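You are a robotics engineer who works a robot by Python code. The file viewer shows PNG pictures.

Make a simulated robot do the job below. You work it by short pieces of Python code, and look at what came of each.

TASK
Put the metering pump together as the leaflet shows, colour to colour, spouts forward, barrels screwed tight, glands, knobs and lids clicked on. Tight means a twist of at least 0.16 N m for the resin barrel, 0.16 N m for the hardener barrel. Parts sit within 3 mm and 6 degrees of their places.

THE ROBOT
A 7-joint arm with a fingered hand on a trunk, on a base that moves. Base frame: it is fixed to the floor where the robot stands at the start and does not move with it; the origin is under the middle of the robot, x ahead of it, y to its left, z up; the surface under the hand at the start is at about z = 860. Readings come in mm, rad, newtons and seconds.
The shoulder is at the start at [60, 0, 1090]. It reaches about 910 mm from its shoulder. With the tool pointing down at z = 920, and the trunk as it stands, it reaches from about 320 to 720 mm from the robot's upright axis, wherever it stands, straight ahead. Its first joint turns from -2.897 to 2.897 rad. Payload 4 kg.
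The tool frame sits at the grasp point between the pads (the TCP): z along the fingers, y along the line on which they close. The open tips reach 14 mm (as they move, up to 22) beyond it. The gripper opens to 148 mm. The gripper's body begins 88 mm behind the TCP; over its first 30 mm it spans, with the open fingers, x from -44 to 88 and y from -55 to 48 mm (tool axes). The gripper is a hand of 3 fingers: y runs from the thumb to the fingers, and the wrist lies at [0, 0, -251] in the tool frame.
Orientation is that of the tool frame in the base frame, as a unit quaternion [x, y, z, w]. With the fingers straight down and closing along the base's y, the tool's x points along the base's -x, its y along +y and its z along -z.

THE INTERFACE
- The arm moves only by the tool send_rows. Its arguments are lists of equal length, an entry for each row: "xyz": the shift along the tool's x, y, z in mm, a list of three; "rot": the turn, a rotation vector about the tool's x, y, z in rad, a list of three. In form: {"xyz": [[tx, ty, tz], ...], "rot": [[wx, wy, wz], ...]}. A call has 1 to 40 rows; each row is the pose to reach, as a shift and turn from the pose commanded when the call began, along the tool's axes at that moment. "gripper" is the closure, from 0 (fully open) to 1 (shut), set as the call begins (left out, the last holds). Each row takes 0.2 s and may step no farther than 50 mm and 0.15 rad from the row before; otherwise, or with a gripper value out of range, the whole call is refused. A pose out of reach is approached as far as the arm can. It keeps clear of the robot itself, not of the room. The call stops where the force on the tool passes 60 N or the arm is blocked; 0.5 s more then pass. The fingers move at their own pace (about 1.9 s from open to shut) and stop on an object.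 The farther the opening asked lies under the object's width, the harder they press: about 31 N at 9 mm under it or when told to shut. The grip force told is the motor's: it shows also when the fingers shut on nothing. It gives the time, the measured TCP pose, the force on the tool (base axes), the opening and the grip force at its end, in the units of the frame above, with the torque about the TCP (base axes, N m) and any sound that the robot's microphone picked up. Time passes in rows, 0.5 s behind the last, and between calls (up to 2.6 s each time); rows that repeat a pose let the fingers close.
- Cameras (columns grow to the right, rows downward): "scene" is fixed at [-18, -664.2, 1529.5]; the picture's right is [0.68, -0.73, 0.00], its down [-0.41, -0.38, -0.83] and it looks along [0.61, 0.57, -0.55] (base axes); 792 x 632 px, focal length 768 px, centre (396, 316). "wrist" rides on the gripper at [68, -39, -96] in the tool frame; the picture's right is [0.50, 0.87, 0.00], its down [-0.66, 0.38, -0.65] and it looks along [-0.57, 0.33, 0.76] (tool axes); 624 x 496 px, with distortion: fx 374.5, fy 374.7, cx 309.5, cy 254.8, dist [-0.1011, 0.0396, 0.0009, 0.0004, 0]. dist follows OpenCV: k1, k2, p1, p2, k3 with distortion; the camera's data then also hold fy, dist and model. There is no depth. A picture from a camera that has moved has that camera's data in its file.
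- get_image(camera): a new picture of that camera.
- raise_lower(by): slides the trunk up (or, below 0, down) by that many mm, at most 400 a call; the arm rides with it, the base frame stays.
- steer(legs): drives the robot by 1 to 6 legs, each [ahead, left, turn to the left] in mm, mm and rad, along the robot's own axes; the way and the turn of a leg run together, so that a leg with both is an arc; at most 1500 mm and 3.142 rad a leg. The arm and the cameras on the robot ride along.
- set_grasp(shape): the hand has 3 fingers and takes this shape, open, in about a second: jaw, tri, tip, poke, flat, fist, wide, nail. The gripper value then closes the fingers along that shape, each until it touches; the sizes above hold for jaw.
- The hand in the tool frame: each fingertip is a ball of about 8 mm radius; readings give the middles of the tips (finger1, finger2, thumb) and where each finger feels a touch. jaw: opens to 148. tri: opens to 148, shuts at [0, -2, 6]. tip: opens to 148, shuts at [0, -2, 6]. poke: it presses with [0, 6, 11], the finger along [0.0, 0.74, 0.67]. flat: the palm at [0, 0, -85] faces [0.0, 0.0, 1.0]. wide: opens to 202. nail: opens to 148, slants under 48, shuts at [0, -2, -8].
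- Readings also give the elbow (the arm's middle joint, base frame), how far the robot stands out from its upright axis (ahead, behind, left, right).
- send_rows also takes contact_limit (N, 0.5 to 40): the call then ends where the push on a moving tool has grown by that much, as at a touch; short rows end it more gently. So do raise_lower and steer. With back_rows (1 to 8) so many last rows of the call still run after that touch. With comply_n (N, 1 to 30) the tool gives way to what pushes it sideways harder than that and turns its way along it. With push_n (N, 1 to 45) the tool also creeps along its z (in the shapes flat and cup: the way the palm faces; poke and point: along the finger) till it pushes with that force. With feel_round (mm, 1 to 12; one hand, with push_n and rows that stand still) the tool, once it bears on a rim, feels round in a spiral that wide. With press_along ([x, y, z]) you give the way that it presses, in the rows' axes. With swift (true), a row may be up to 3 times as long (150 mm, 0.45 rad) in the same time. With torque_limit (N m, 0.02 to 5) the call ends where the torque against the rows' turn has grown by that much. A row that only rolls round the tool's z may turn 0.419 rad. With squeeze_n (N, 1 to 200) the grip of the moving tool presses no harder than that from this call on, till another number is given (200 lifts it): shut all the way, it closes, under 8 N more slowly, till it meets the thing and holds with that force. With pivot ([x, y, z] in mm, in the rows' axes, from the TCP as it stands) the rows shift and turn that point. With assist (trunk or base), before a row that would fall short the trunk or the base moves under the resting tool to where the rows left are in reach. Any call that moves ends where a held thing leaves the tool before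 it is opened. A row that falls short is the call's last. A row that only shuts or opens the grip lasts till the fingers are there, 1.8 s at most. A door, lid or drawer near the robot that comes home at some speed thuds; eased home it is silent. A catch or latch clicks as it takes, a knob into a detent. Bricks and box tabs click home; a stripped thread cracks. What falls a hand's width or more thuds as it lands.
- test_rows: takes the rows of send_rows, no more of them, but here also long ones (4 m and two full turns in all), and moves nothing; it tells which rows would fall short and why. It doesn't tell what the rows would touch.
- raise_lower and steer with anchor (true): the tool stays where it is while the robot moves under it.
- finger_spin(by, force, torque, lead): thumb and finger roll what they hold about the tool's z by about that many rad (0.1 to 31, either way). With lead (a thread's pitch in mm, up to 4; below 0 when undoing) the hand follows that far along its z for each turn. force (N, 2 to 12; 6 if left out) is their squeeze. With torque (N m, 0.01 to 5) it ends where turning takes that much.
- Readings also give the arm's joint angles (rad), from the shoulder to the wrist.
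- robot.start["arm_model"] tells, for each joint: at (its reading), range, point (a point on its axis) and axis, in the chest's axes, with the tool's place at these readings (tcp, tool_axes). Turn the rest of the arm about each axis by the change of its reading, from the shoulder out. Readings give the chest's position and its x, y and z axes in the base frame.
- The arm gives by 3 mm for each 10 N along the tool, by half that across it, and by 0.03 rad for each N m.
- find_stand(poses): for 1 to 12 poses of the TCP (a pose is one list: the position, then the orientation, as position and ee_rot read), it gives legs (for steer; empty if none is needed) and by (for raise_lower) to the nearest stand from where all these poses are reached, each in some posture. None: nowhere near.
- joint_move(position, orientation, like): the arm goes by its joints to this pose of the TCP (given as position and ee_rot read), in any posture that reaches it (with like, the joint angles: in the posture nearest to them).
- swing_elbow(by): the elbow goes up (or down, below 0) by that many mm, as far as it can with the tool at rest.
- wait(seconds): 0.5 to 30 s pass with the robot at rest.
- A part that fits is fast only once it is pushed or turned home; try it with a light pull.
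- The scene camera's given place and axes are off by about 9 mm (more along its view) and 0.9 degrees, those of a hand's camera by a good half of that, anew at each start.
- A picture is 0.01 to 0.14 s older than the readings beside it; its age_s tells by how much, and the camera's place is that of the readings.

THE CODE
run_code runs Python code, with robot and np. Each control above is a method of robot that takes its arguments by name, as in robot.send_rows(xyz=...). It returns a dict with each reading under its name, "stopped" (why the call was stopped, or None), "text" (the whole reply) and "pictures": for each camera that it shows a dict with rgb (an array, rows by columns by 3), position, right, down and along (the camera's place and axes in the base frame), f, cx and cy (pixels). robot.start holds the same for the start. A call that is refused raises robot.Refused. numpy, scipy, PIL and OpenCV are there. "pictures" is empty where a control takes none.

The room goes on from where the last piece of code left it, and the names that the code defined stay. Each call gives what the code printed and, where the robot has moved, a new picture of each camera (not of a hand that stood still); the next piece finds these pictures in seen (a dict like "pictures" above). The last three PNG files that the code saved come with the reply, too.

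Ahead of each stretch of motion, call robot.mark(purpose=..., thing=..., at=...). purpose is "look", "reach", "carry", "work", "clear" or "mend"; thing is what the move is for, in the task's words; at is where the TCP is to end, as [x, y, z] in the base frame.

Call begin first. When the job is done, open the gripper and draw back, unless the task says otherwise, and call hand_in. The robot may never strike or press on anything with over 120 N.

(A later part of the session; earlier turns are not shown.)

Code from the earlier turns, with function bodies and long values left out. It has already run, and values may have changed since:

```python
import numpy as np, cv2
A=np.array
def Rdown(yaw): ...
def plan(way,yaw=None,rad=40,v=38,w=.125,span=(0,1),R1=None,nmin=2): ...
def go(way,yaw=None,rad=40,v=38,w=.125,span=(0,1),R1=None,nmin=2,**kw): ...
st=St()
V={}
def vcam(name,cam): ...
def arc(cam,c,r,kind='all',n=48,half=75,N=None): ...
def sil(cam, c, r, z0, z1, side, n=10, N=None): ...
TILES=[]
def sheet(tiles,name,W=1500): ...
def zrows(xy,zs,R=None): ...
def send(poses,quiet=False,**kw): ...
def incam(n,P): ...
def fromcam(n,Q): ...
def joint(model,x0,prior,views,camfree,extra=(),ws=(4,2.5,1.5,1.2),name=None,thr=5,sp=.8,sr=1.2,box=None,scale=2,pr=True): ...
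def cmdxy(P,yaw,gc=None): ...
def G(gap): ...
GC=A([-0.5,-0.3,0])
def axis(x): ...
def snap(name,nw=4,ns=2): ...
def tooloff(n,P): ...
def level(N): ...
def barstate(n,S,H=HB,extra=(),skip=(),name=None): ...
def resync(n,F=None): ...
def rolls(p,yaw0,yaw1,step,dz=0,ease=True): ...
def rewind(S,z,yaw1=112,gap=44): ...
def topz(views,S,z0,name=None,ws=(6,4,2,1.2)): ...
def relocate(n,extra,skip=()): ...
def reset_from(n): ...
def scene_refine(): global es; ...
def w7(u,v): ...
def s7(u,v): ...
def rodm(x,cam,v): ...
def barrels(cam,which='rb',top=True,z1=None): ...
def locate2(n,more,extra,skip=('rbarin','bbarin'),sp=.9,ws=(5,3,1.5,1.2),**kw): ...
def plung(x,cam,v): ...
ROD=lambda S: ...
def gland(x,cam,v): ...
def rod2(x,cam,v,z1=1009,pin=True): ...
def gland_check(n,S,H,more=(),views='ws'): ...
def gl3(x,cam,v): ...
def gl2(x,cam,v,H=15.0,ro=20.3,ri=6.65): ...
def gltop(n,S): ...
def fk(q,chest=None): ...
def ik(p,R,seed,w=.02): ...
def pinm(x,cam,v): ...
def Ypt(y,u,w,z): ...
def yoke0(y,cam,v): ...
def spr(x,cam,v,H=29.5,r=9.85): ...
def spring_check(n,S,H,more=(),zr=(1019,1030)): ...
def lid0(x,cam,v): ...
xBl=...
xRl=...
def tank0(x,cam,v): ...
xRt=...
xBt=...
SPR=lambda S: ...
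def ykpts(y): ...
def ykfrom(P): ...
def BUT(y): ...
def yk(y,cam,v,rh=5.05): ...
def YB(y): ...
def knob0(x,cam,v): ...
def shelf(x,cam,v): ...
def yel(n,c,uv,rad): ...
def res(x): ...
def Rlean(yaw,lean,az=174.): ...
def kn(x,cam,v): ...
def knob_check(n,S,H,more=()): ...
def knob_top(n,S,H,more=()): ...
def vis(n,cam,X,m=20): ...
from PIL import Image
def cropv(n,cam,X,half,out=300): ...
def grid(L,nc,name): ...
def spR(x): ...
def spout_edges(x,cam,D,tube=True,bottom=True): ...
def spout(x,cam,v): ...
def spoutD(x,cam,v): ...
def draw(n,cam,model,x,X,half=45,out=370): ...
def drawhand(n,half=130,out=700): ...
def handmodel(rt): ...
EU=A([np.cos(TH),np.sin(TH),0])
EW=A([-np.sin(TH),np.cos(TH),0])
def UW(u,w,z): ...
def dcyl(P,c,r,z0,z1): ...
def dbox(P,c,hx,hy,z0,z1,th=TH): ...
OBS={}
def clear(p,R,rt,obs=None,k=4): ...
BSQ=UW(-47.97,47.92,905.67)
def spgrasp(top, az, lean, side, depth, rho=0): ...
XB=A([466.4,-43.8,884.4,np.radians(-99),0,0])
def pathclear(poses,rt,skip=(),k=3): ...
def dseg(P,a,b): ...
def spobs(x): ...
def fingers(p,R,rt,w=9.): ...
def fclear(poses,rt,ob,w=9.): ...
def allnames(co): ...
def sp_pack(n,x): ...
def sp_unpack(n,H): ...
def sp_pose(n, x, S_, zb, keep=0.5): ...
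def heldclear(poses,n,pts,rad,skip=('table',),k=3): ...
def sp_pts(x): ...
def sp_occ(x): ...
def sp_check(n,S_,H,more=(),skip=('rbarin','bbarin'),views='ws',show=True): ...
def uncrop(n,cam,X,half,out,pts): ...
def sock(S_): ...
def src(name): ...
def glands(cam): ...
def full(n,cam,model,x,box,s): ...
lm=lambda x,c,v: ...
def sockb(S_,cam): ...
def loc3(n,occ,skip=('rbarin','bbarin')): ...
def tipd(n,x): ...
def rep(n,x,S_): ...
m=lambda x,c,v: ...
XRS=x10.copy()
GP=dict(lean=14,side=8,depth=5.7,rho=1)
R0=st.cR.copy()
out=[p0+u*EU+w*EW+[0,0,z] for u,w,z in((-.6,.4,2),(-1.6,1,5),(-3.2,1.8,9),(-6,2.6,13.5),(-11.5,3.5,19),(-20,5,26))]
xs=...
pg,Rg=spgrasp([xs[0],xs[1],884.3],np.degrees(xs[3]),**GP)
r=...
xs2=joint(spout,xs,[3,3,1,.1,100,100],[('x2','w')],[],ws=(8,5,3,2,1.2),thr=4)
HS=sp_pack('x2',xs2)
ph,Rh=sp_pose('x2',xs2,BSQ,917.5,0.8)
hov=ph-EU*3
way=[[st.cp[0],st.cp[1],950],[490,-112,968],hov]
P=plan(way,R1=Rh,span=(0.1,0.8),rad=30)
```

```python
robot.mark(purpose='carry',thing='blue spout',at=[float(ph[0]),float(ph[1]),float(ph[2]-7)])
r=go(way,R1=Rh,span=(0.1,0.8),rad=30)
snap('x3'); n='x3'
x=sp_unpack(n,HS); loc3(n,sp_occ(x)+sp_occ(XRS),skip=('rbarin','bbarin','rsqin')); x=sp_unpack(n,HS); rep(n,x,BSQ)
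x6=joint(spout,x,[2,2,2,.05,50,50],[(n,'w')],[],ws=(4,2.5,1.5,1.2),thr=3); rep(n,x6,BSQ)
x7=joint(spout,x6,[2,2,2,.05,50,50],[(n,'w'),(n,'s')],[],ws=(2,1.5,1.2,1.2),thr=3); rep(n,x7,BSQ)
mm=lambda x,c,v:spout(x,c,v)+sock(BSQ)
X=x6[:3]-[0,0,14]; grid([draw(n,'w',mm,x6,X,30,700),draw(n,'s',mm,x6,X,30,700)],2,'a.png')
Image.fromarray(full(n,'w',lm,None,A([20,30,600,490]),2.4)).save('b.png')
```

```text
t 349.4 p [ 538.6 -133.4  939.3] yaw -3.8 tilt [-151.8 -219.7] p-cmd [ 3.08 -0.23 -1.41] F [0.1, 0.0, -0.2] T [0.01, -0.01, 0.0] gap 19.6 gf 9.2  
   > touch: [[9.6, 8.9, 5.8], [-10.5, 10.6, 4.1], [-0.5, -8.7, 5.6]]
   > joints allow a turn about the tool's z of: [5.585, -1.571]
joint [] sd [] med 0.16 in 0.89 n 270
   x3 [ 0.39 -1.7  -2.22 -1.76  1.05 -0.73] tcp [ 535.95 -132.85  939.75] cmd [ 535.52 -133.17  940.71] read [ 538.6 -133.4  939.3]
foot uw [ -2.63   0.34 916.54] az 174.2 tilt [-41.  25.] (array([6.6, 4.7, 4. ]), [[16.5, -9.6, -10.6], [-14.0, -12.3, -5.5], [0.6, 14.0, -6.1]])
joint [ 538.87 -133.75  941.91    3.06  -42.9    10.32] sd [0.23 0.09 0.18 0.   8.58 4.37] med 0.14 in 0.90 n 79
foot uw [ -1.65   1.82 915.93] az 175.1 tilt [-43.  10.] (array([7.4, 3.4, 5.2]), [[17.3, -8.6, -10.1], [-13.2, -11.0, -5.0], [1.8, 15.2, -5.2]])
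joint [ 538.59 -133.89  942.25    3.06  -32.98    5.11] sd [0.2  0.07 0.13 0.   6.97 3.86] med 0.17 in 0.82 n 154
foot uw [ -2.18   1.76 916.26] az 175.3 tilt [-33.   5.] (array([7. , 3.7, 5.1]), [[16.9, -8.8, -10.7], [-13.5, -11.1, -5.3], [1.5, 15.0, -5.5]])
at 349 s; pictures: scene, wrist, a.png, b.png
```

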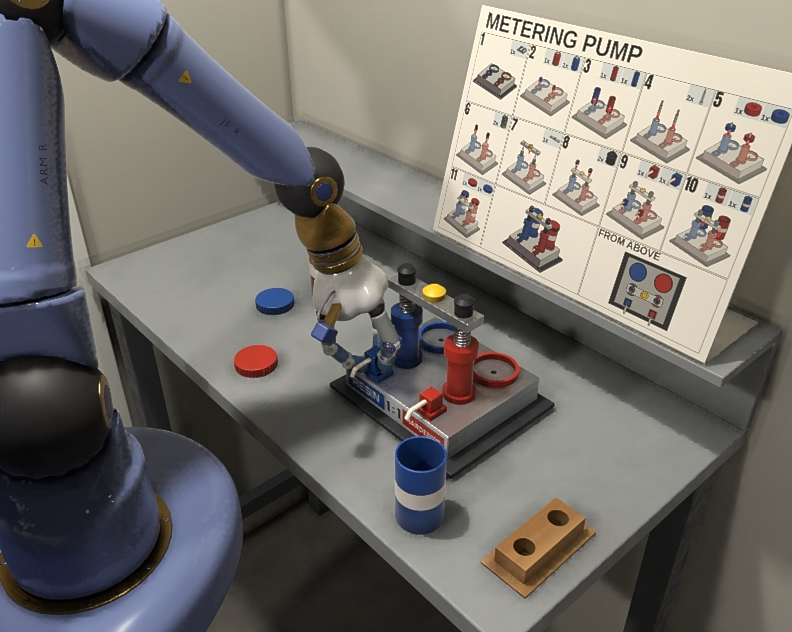

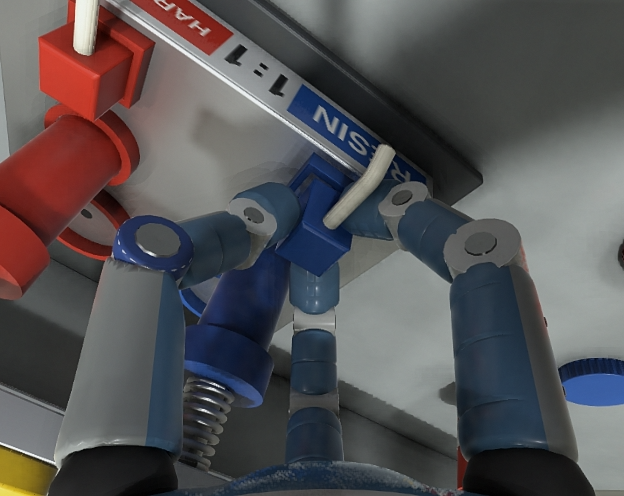

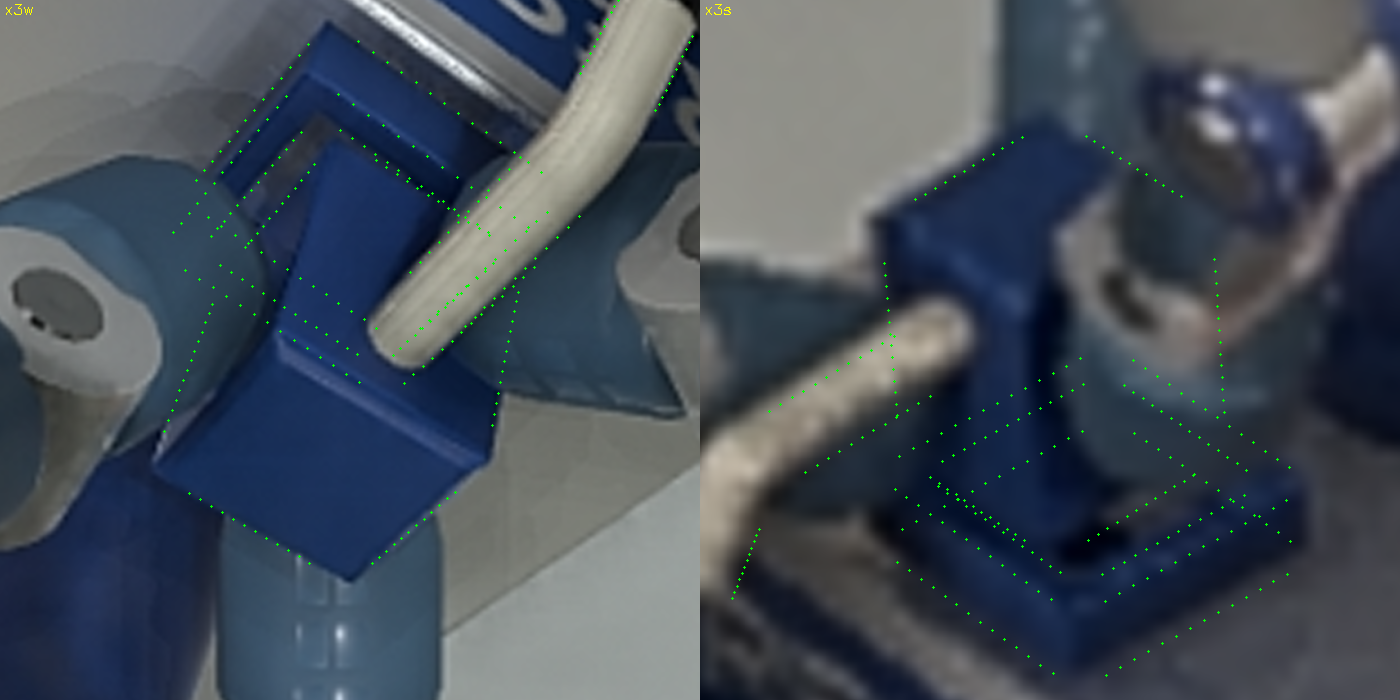

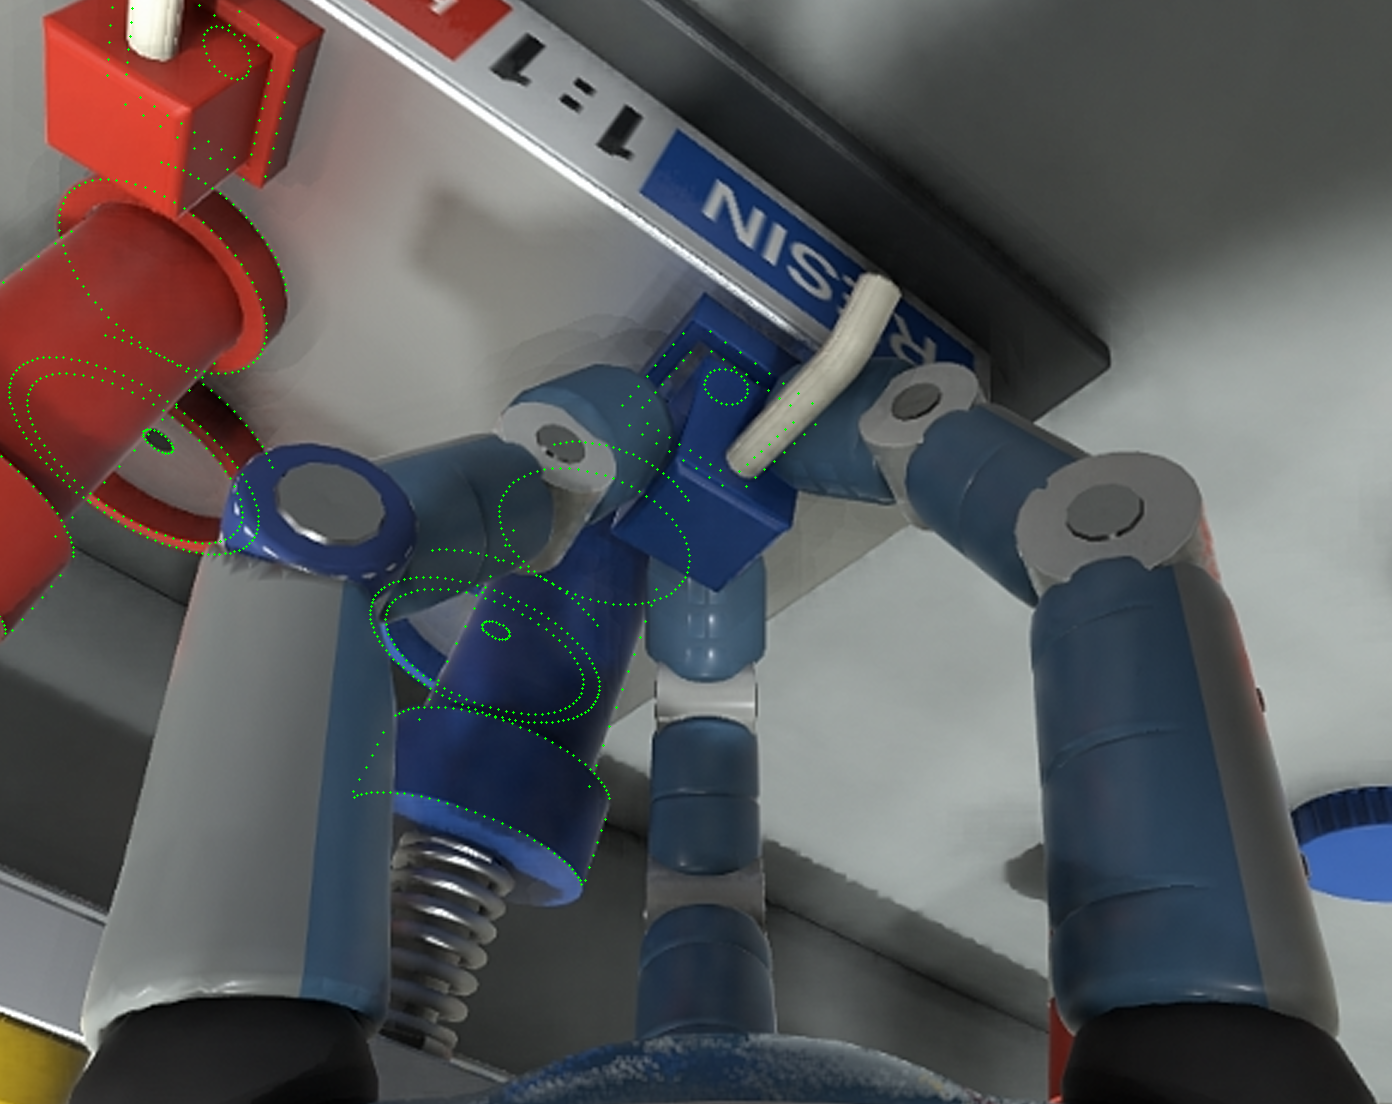

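```python
resync('x3')
x8=(x6+x7)/2; x8[:3]-=EU*.2
p1,R1=sp_pose('x3',x8,BSQ,915.8,0.9); print(p1,st.cp,clear(p1,R1,18.5))
robot.mark(purpose='carry',thing='blue spout',at=[float(p1[0]),float(p1[1]),float(p1[2]-6)])
rows=[(p1+[0,0,.3],R1),(p1,R1),(p1-[0,0,.8],R1)]+[(p1-[0,0,d],R1) for d in np.arange(1.8,10,1.1)]
r=send(rows,contact_limit=2.5); print(r['stopped'])
snap('x5'); n='x5'
H8=sp_pack('x3',x8); x=sp_unpack(n,H8); loc3(n,sp_occ(x)+sp_occ(XRS),skip=('rbarin','bbarin','rsqin')); x=sp_unpack(n,H8); rep(n,x,BSQ)
x9=joint(m,x,[1,1,1,.05,50,50],[(n,'w'),(n,'s')],[],ws=(3,2,1.5,1.2),thr=3); rep(n,x9,BSQ)
X=x9[:3]-[0,0,12]; grid([draw(n,'w',spout,x9,X,30,700),draw(n,'s',spout,x9,X,30,700)],2,'a.png')
```

```text
resync by [ 0.42  0.32 -0.56]
[ 537.98 -134.8   939.47] [ 535.95 -132.85  940.15] [(1.6, 'bgland', 'f21'), (3.8, 'bbarrel', 'f20'), (9.3, 'yoke', 'f22'), (14.2, 'bspring', 'f21')]
t 351.9 p [ 539.5 -135.6  933.9] yaw -5.2 tilt [-158.4 -215.8] p-cmd [0. 0. 0.] F [-0.1, 0.3, 0.9] T [-0.02, 0.02, -0.01] gap 20.0 gf 8.8 STOP: stopped in row 10: the force on the tool changed by as much as was asked; the commanded pose now lies on the row's line, as far along as the tool got
   > touch: [[9.9, 9.7, 7.3], [-11.5, 9.4, 4.6], [0.2, -9.0, 6.0]]
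   > joints allow a turn about the tool's z of: [5.585, -1.571]
   > stopped in row 10: the force on the tool changed by as much as was asked; the commanded pose now lies on the row's line, as far along as the tool got
stopped in row 10: the force on the tool changed by as much as was asked; the commanded pose now lies on the row's line, as far along as the tool got
joint [] sd [] med 0.15 in 0.91 n 249
   x5 [ 0.29 -1.57 -1.84 -0.37  1.53  1.34] tcp [ 537.41 -135.07  933.92] cmd [ 537.98 -134.8   933.9 ] read [ 539.5 -135.6  933.9]
foot uw [ -0.45  -0.34 910.26] az 173.9 tilt [-38.   8.] (array([6.6, 3.8, 5.1]), [[16.6, -8.6, -10.7], [-13.6, -11.0, -5.2], [1.5, 15.1, -5.4]])
joint [ 540.15 -135.97  936.57    3.04  -18.21   10.21] sd [ 0.25  0.07  0.15  0.    7.81 11.51] med 0.13 in 0.89 n 124
foot uw [ -0.79  -0.31 910.57] az 174.1 tilt [-18.  10.] (array([6.6, 3.7, 5.2]), [[16.5, -8.6, -11.3], [-13.5, -10.9, -5.2], [1.6, 15.2, -5.8]])
at 352 s; pictures: scene, wrist, a.png
```

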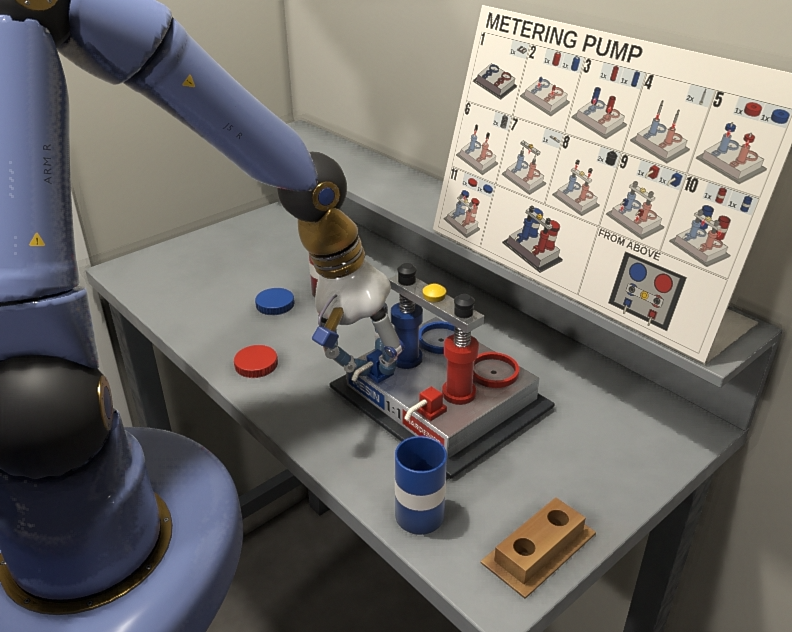

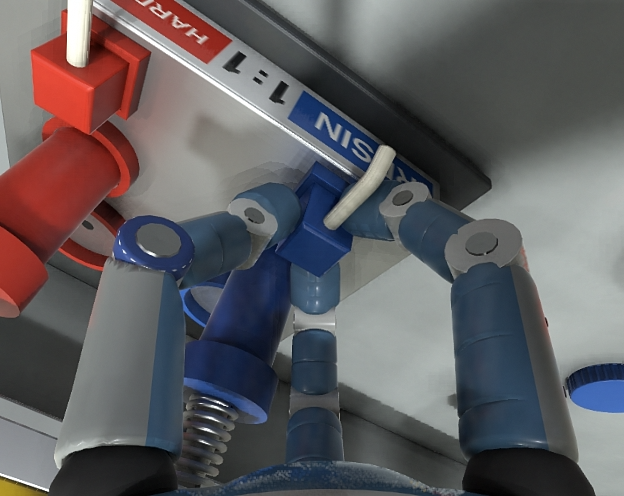

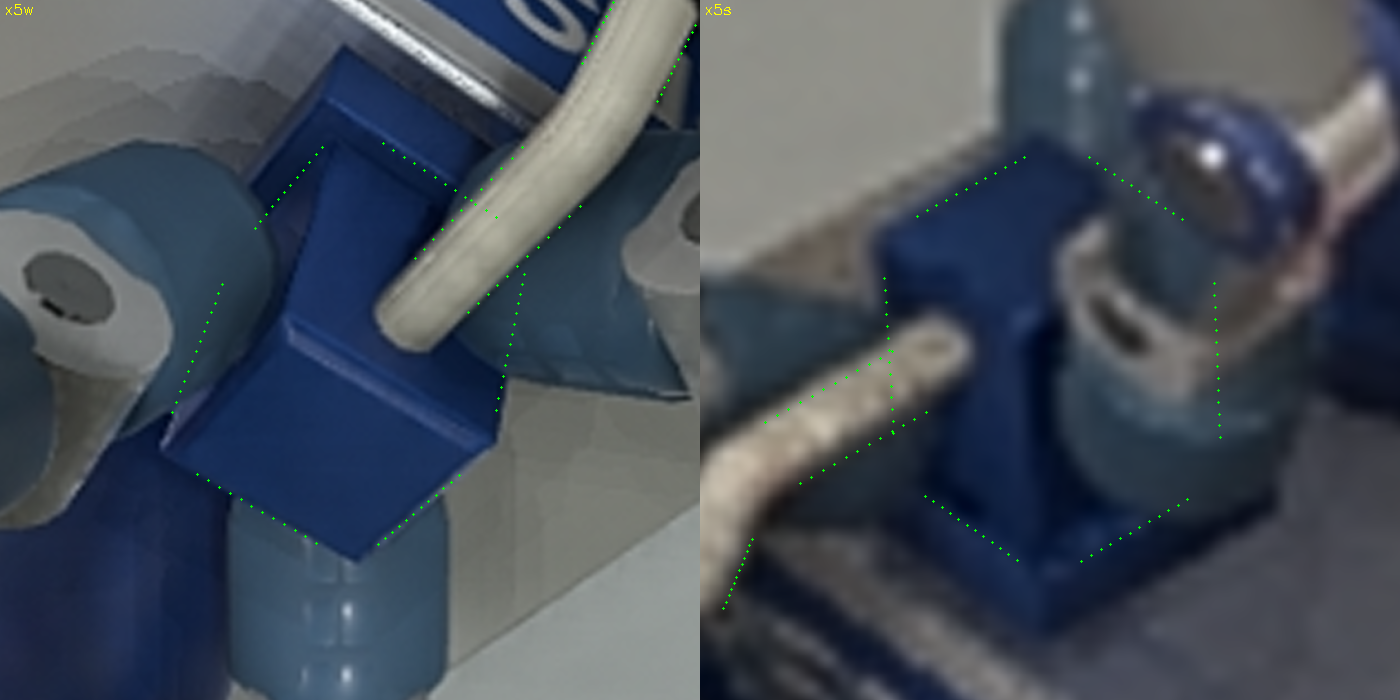

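```python
resync('x5')
robot.mark(purpose='clear',thing='blue spout',at=[float(v) for v in st.cp])
q=st.cp.copy()
r=send([(q,st.cR),(q,st.cR),(q+EW*.7,st.cR),(q+EW*1.5+[0,0,.3],st.cR)],gripper=G(30))
snap('x6'); n='x6'
x=A([BSQ[0],BSQ[1],931.7,np.radians(174),0,0]); loc3(n,sp_occ(x)+sp_occ(XRS),skip=('rbarin','bbarin','rsqin','bsqin'))
x10=joint(m,x,[1,1,3,.05,50,50],[(n,'w'),(n,'s')],[],ws=(5,3,2,1.5,1.2),thr=3); rep(n,x10,BSQ)
X=x10[:3]-[0,0,12]; grid([draw(n,'w',spout,x10,X,30,700),draw(n,'s',spout,x10,X,30,700)],2,'a.png')
```

```text
resync by [-0.57 -0.26  0.42]
t 353.8 p [ 539.8 -133.7  935.6] yaw -5.2 tilt [-160.5 -215.7] p-cmd [ 2.23 -0.13  0.98] F [-0.1, 0.3, 1.1] T [0.0, 0.03, 0.0] gap 29.2 gf 0.0  
   > joints allow a turn about the tool's z of: [5.585, -1.571]
joint [] sd [] med 0.13 in 0.90 n 202
   x6 [ 1.06 -2.36 -1.95 -1.12  2.14  1.2 ] tcp [ 537.33 -133.26  934.5 ] cmd [ 537.57 -133.57  934.62] read [ 539.8 -133.7  935.6]
joint [ 541.95 -136.15  932.57    3.1    31.55   -0.1 ] sd [ 0.25  0.06  0.15  0.    8.01 10.92] med 0.14 in 0.90 n 134
foot uw [ -0.29  -0.17 906.58] az 177.3 tilt [32. -0.] (array([12.5,  6.9,  9.7]), [[21.7, -14.1, -10.8], [-15.6, -14.0, -1.1], [4.9, 19.6, -1.0]])
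at 354 s; pictures: scene, wrist, a.png
```

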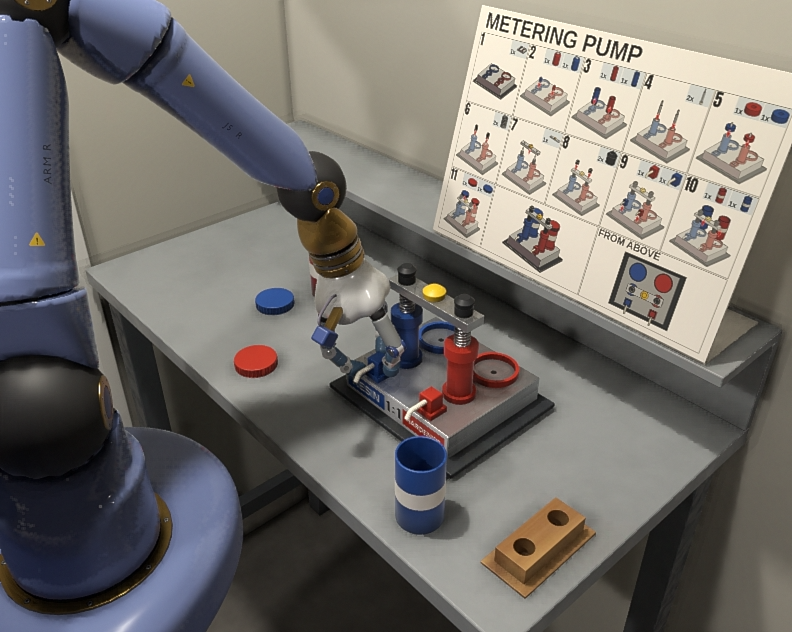

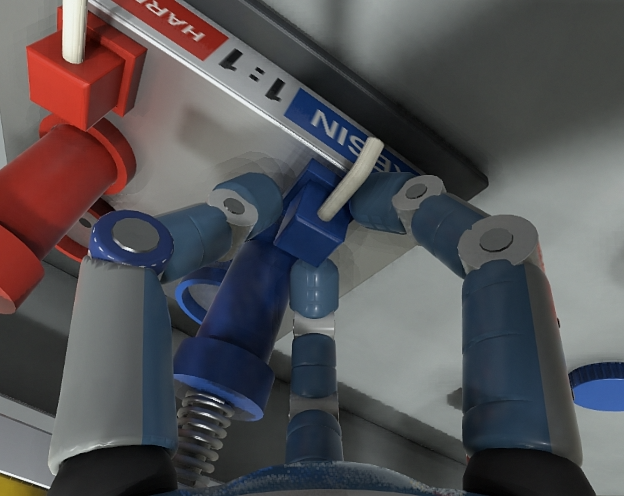

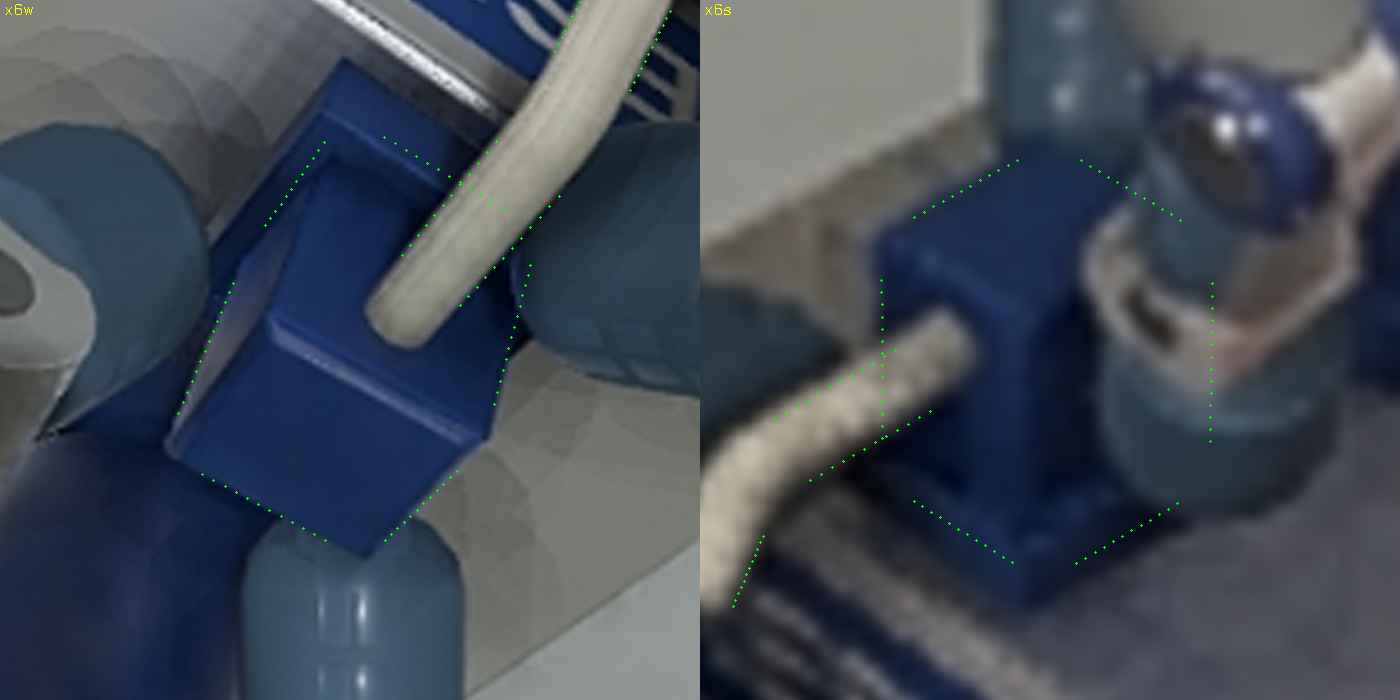

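```python
XBS=A([BSQ[0],BSQ[1],931.8,np.radians(177),0,0])
for k,f in spobs(XBS).items(): OBS['bsp'+k]=f
RT=UW(63.87,-47.92,905.67); BT=UW(63.87,47.92,905.67); print(RT,BT,xBt,xRt,xBl,xRl)
for T_ in(BT,RT):
    for yaw in(-170,-163,-156,-149,-140):
        p=A([T_[0],T_[1],996.]); print(yaw,clear(p,Rdown(yaw),38,k=3),clear(p+[0,0,14],Rdown(yaw),33,k=2))
resync('x6'); p0=st.cp.copy(); R0=st.cR.copy()
out=[p0+u*EU+w*EW+[0,0,z] for u,w,z in((-.2,.4,2.5),(-.8,1,6),(-2.2,1.8,10),(-5,2.4,14.5),(-11,2.5,21),(-20,1,30))]
print(pathclear([(q,R0) for q in out],22.8,skip=('bspcube','bsptube')),fclear([(q,R0) for q in out],22.8,spobs(XBS),w=6.5))
cp_=st.cp.copy(); st.cp=out[-1]
pre=A([430.4,-300.8,990]); way=[[480,-160,1020],[436,-280,1030],pre]
P=plan(way,yaw=-70,span=(0.05,0.9),rad=35); st.cp=cp_
print(len(P),pathclear(P[:4],30,k=3),pathclear(P[4:],42,k=4)); print([np.round(p,0).tolist() for p,_ in P])
print(send([(q,R0) for q in out]+P,test=True)['text'][:300])
```

```text
[ 642.61 -243.05  905.67] [ 652.66 -147.73  905.67] [ 430.42 -300.77  952.79   26.92] [685.23 111.31 953.06  26.26] [604.31 147.46 871.52  29.8 ] [486.02  49.51 870.7   29.84]
-170 [(-2.8, 'yoke', 'f21'), (11.6, 'shelf', 'f11'), (16.3, 'leaflet', 'f10')] [(2.3, 'yoke', 'f21'), (19.5, 'shelf', 'f10')]
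-163 [(1.9, 'yoke', 'f21'), (10.5, 'shelf', 'f11'), (15.2, 'leaflet', 'f10')] [(6.0, 'yoke', 'f21'), (18.5, 'shelf', 'f10')]
-156 [(7.9, 'yoke', 'f21'), (10.1, 'shelf', 'f11'), (14.9, 'leaflet', 'f10')] [(10.9, 'yoke', 'f21'), (18.2, 'shelf', 'f10')]
-149 [(10.5, 'shelf', 'f11'), (14.5, 'yoke', 'f21'), (15.3, 'leaflet', 'f10')] [(15.7, 'yoke', 'th1'), (18.6, 'shelf', 'f10')]
-140 [(8.4, 'yoke', 'th1'), (12.2, 'shelf', 'f11'), (16.9, 'bgland', 'th0')] [(8.0, 'yoke', 'th1'), (20.0, 'shelf', 'f10')]
-170 [(10.2, 'yoke', 'f21'), (11.2, 'shelf', 'f11'), (15.9, 'leaflet', 'f10')] [(9.8, 'yoke', 'f21'), (19.1, 'shelf', 'f10')]
-163 [(10.1, 'shelf', 'f11'), (14.5, 'yoke', 'th1'), (14.8, 'leaflet', 'f10')] [(15.7, 'yoke', 'f21'), (18.1, 'shelf', 'f10')]
-156 [(7.8, 'yoke', 'th1'), (9.7, 'shelf', 'f11'), (14.4, 'leaflet', 'f10')] [(10.9, 'yoke', 'th1'), (17.8, 'shelf', 'f10')]
-149 [(1.8, 'yoke', 'th1'), (10.1, 'shelf', 'f11'), (14.8, 'leaflet', 'f10')] [(5.9, 'yoke', 'th1'), (18.2, 'shelf', 'f10')]
-140 [(-3.8, 'yoke', 'th1'), (11.8, 'shelf', 'f11'), (16.5, 'leaflet', 'f10')] [(1.6, 'yoke', 'th1'), (19.6, 'shelf', 'f10')]
resync by [-0.24  0.31  0.28]
[(3.5, 'bgland', 'f21', 0), (4.6, 'bbarrel', 'f20', 0), (10.9, 'yoke', 'f22', 1)] {('f1', 'cube'): 6.1, ('f1', 'tube'): 4.1, ('f2', 'cube'): 1.5, ('th', 'cube'): 4.5}
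15 [(14.0, 'bgland', 'f20', 0), (15.7, 'yoke', 'f21', 0), (18.4, 'bbarrel', 'f20', 0)] [(24.4, 'yoke', 'f20', 0), (26.1, 'btank0', 'f10', 10), (29.4, 'bknob', 'f21', 0), (33.2, 'bspring', 'f20', 0)]
[[516.0, -131.0, 967.0], [511.0, -135.0, 975.0], [502.0, -142.0, 987.0], [492.0, -151.0, 1001.0], [483.0, -163.0, 1013.0], [474.0, -179.0, 1020.0], [467.0, -197.0, 1023.0], [460.0, -215.0, 1025.0], [453.0, -233.0, 1026.0], [446.0, -252.0, 1027.0], [440.0, -270.0, 1025.0], [435.0, -285.0, 1014.0], [432.0, -295.0, 1001.0], [431.0, -299.0, 993.0], [430.0, -301.0, 990.0]]
every row is in reach
fingertips at the last pose, as now bent (base frame): [[438.0, -279.0, 984.0], [451.0, -316.0, 984.0], [413.0, -310.0, 984.0]]
every row is in reach
fingertips at the last pose, as now bent (base frame): [[438.0, -279.0, 984.0], [451.0, -316.0, 984.0], [413.0, -310.0, 984.0]]
at 354 s; pictures: scene, wrist
```

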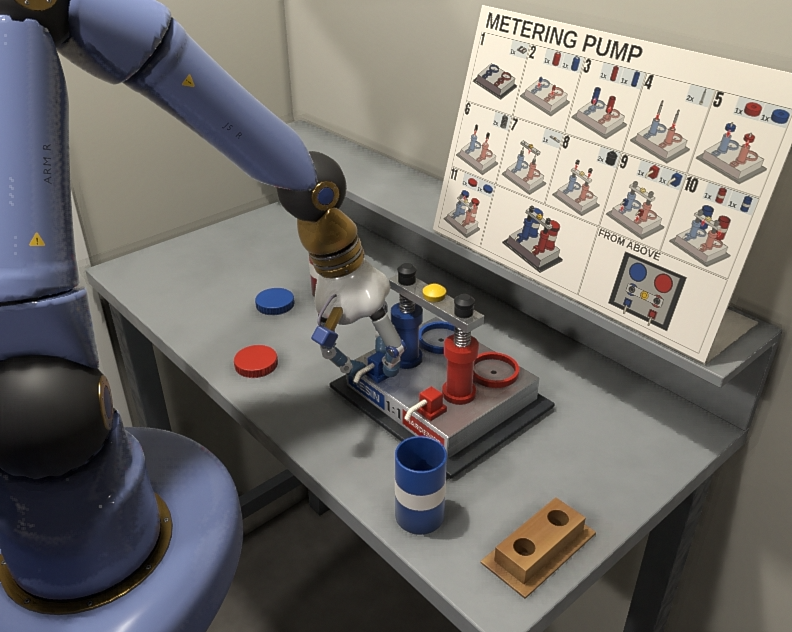

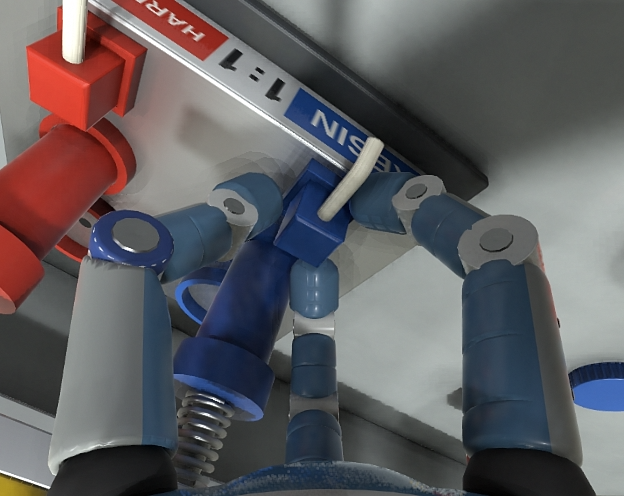

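```python
robot.mark(purpose='clear',thing='blue spout',at=[float(v) for v in out[-1]])
r=send([(q,R0) for q in out],contact_limit=6); print(r['stopped'])
if not r['stopped']:
    robot.mark(purpose='reach',thing='blue tank',at=[430.4,-300.8,948.])
    r=go(way,yaw=-70,span=(0.05,0.9),rad=35,gripper=G(68))
    snap('y1'); TILES.clear()
    xt=joint(tank0,[430.4,-300.8,953,26.8],[4,4,.5,.3],[('y1','w')],[],ws=(8,5,3,2,1.2),thr=4,name='+',scale=4)
    sheet(TILES,'a.png')
```

```text
t 355.9 p [ 519.6 -131.7  964.5] yaw -5.1 tilt [-158.2 -215.9] p-cmd [ 2.06 -1.53 -0.4 ] F [-0.2, 0.3, 0.6] T [0.01, 0.0, 0.02] gap 29.2 gf 0.0  
   > joints allow a turn about the tool's z of: [5.585, -1.745]
None
t 359.2 p [ 433.3 -301.7  988.9] yaw -70.0 tilt [2.3 3.3] p-cmd [ 2.9 -0.9 -1.1] F [0.2, 0.5, 0.3] T [0.03, 0.01, -0.02] gap 66.5 gf 0.0  
   > joints allow a turn about the tool's z of: [3.84, -3.142]
joint [ 428.74 -299.98  952.89   27.07] sd [0.07 0.06 0.17 0.04] med 0.17 in 0.82 n 124
at 359 s; pictures: scene, wrist, a.png
```

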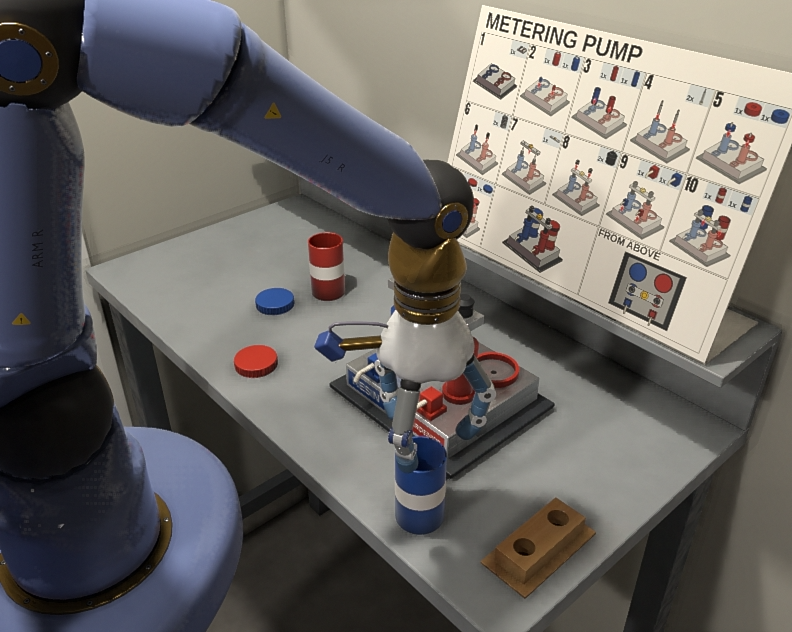

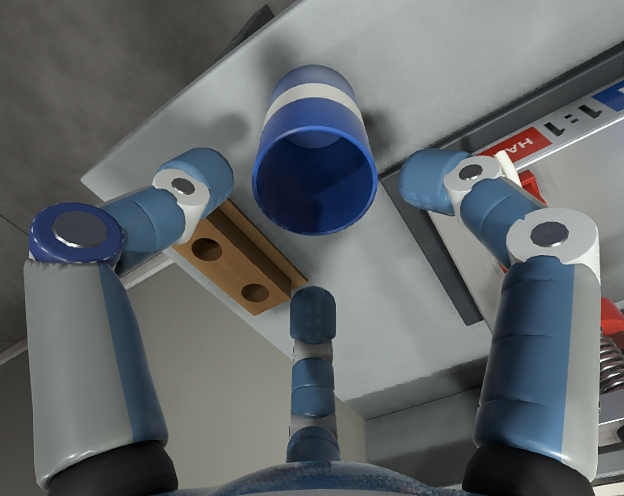

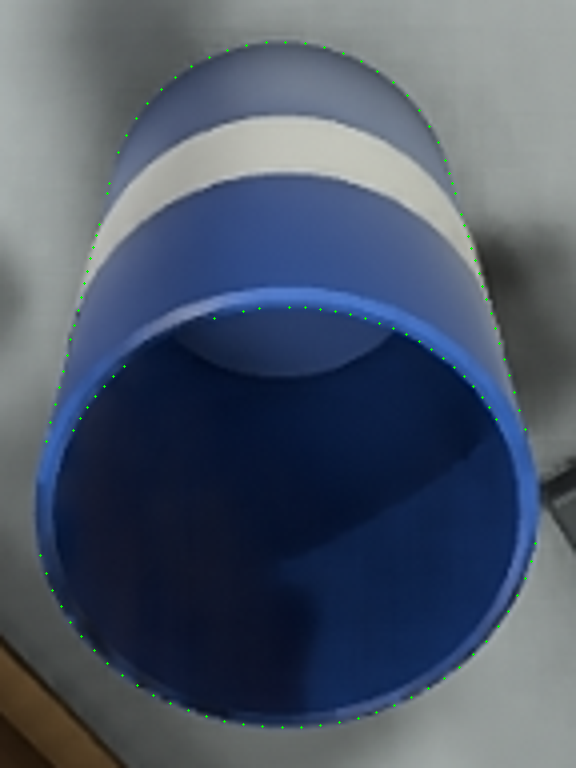

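```python
def tankD(x,cam,v,D=None,foot=True):
    ro,ri,H,b1,b2,rb=x[5:] if D is None else D
    c,N=axis(x[:5]); L=[arc(cam,c,ro,'far',n=72,half=88,N=N),arc(cam,c,ri,'near',n=72,half=85,N=N),arc(cam,c-N*b1,rb,'near',n=60,half=62,N=N),arc(cam,c-N*b2,rb,'near',n=60,half=62,N=N)]
    if foot: L+=[arc(cam,c-N*H,ro,'near',n=72,half=66,N=N)]
    for s in(1,-1): L+=[sil(cam,c,ro,c[2]-b1+3,c[2]-4,s,8,N),sil(cam,c,ro,c[2]-H+(4 if foot else 16),c[2]-b2-3,s,8,N)]
    return L
c=vcam('y1','w')
for uv in([287,117],[287,173]):
    pass
x0=[428.74,-299.98,952.9,0,0,26.8,24.6,94.5,36,59,27.0]
TILES.clear()
xa=joint(tankD,x0,[2,2,1,0,0,.5,1,2,5,5,.5],[('y1','w')],[],ws=(8,5,3,2,1.2),thr=4,name='+',scale=4)
xb_=joint(tankD,[430.4,-300.8,952.9,0,0]+list(xa[5:]),[2,2,1,0,0,.5,1,2,5,5,.5],[('x6','s')],[],ws=(3,2,1.2),thr=4,name='+',scale=6)
sheet(TILES,'a.png')
```

```text
joint [ 428.62 -299.91  953.03   27.05   24.98   92.98   33.01   55.26   27.29] sd [0.38 0.29 0.81 0.16 0.15 0.62 0.38 0.5  0.17] med 0.11 in 0.93 n 189
joint [ 430.56 -300.75  952.91   27.     24.87   93.34   33.24   55.82   27.14] sd [0.7  0.59 0.88 0.08 0.12 0.29 0.37 0.39 0.24] med 0.09 in 0.95 n 194
at 359 s; pictures: a.png
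```

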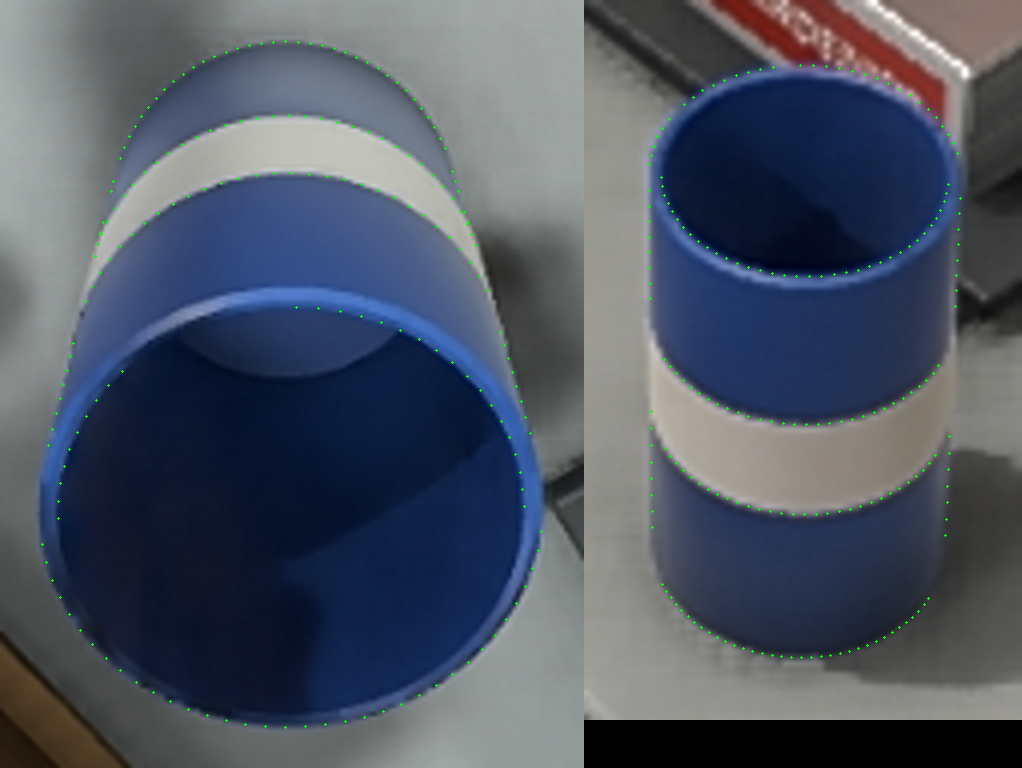

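```python
TD=[27.0,24.93,93.2,33.1,55.5,27.2]
tank=lambda x,cam,v:tankD(x,cam,v,TD)
tankn=lambda x,cam,v:tankD(x,cam,v,TD,foot=False)
xt=joint(tank,xa[:5],[2,2,1,0,0],[('y1','w')],[],ws=(2,1.2),thr=4); print(GC)
xy=cmdxy(xt,-70,[-0.9,-0.9]); print(xy)
robot.mark(purpose='reach',thing='blue tank',at=[float(xy[0]),float(xy[1]),948.5])
r=send(zrows(xy,[982,973,964,956,951,948.5]),contact_limit=4); print(r['stopped'])
if not r['stopped']:
    r=send([(st.cp,st.cR)]*3,gripper=1,squeeze_n=15)
snap('y2'); TILES.clear()
xt2=joint(tank,xt,[3,3,1,30,30],[('y2','w')],[],ws=(6,4,2,1.2),thr=4,name='+',scale=4); sheet(TILES,'a.png')
print(tooloff('y2',xt2[:3]),V['y2']['tips'])
```

```text
joint [ 428.53 -299.83  953.25] sd [0.03 0.03 0.09] med 0.12 in 0.93 n 190
[-0.5 -0.3  0. ]
[ 429.07 -298.68]
t 361.4 p [ 431.6 -299.4  947.1] yaw -69.9 tilt [2.3 3.3] p-cmd [ 2.53 -0.72 -1.4 ] F [0.8, 0.5, 0.2] T [0.03, 0.02, 0.0] gap 66.5 gf 0.2  
   > joints allow a turn about the tool's z of: [3.84, -3.142]
None
t 363.0 p [ 431.6 -299.3  947.1] yaw -69.9 tilt [2.3 3.3] p-cmd [ 2.53 -0.62 -1.4 ] F [0.1, -0.1, 0.1] T [0.02, -0.02, -0.03] gap 48.3 gf 14.9  
   > mean force: [-0.35, -0.22, 0.03]
   > touch: [[24.0, 12.4, 5.5], [-22.7, 15.1, 5.1], [-1.5, -25.2, 5.4]]
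   > joints allow a turn about the tool's z of: [3.84, -3.142]
joint [ 430.18 -298.93  953.66   -0.76    0.48] sd [0.04 0.03 0.07 0.57 0.54] med 0.11 in 0.96 n 172
[-0.61  0.96 -5.56] [[ 28.2  16.3   5.7]
 [-27.5  16.5   5. ]
 [ -0.3 -30.1   6.2]]
at 363 s; pictures: scene, wrist, a.png
```

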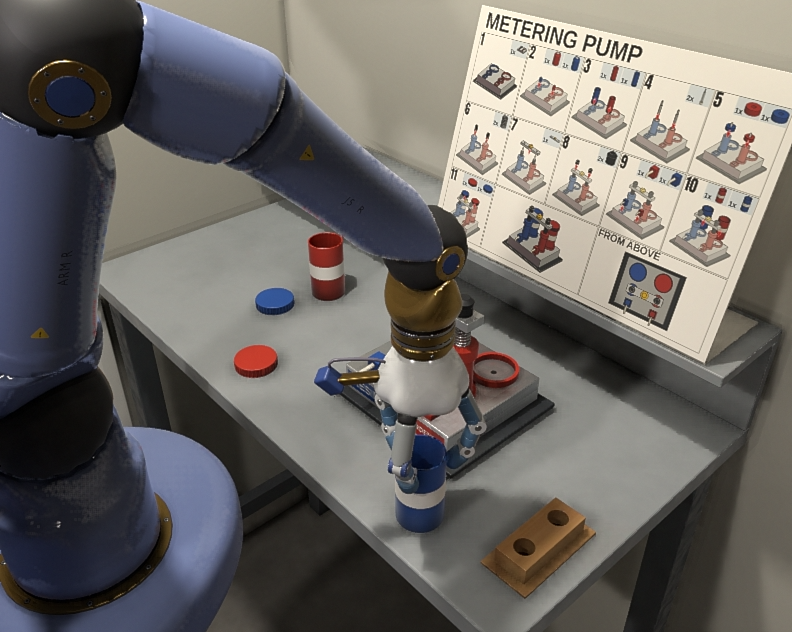

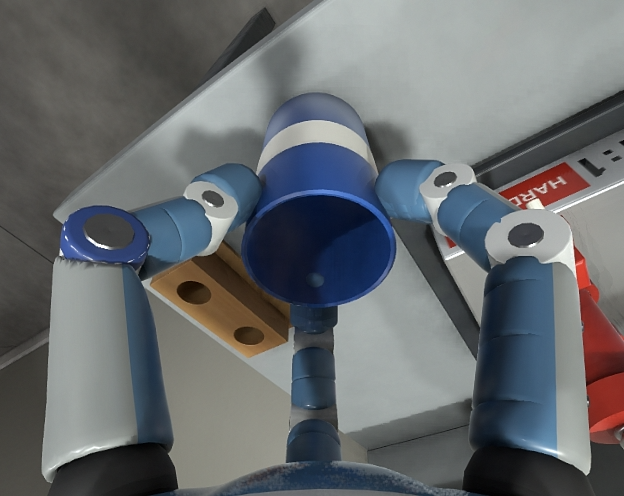

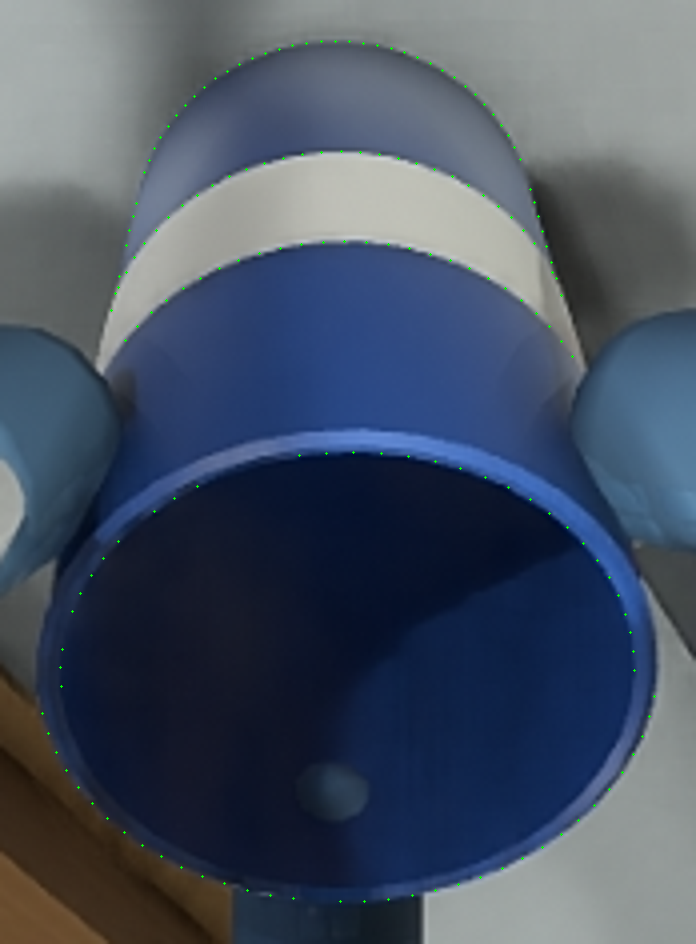

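```python
def tk_pack(n,x):
    c,N=axis(x); return incam(n,[c,c-93.2*N])
def tk_unpack(n,H):
    P=fromcam(n,H); N=(P[0]-P[1])/93.2; return A([*P[0],N[0]*1e3,N[1]*1e3])
def tk_pts(x):
    c,N=axis(x); return A([c-N*h+27*A([np.cos(a),np.sin(a),0]) for h in np.linspace(0,93.2,8) for a in np.radians(np.arange(0,360,15))])
HT=tk_pack('y2',xt2)
c,N=axis(xt2); off=tooloff('y2',c-93.2*N); R1=Rdown(-151)
ph=A([BT[0],BT[1],920.])-R1@off; print(off,ph)
del OBS['btank0']
way=[[st.cp[0],st.cp[1],1060],[500,-250,1170],[ph[0],ph[1],1170],[ph[0],ph[1],1060],ph]
P=plan(way,yaw=-151,span=(0.1,0.65),rad=45,v=42); print(len(P),pathclear(P,32,k=6),heldclear(P,'y2',tk_pts(xt2),0,k=6))
print([np.round(p,0).tolist() for p,_ in P])
print(go(way,yaw=-151,span=(0.1,0.65),rad=45,v=42,test=True)['text'][:100])
```

```text
[-0.84  0.92 87.64] [ 652.95 -146.53 1007.64]
24 [(15.1, 'yoke', 'f21', 23), (18.4, 'shelf', 'f10', 23), (22.7, 'leaflet', 'f11', 23), (29.6, 'bgland', 'th0', 23), (30.1, 'bknob', 'th0', 21), (32.1, 'bspring', 'th0', 23)] [(13.9, 'base', 23), (16.7, 'bgland', 20), (17.5, 'bbarrel', 23), (23.0, 'yoke', 18), (24.9, 'bknob', 17), (27.0, 'bspring', 19)]
[[429.0, -299.0, 953.0], [429.0, -299.0, 967.0], [429.0, -299.0, 989.0], [429.0, -299.0, 1017.0], [432.0, -297.0, 1044.0], [439.0, -292.0, 1069.0], [450.0, -284.0, 1093.0], [464.0, -275.0, 1114.0], [478.0, -265.0, 1136.0], [494.0, -254.0, 1154.0], [514.0, -240.0, 1166.0], [537.0, -225.0, 1170.0], [559.0, -210.0, 1170.0], [582.0, -195.0, 1170.0], [604.0, -180.0, 1170.0], [627.0, -164.0, 1169.0], [646.0, -151.0, 1156.0], [653.0, -147.0, 1130.0], [653.0, -147.0, 1103.0], [653.0, -147.0, 1076.0], [653.0, -147.0, 1048.0], [653.0, -147.0, 1026.0], [653.0, -147.0, 1012.0], [653.0, -147.0, 1008.0]]
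every row is in reach
fingertips at the last pose, as now bent (base frame): [[688.0, -148.0, 1001.0], [639.0, -175.0, 1002.0], [641.0, -122.0, 1001.0]]
every row is in reach
fingertips at the last pose, as now bent (base frame): [[688.0, -148.0, 1001.0
at 363 s; pictures: scene, wrist
```

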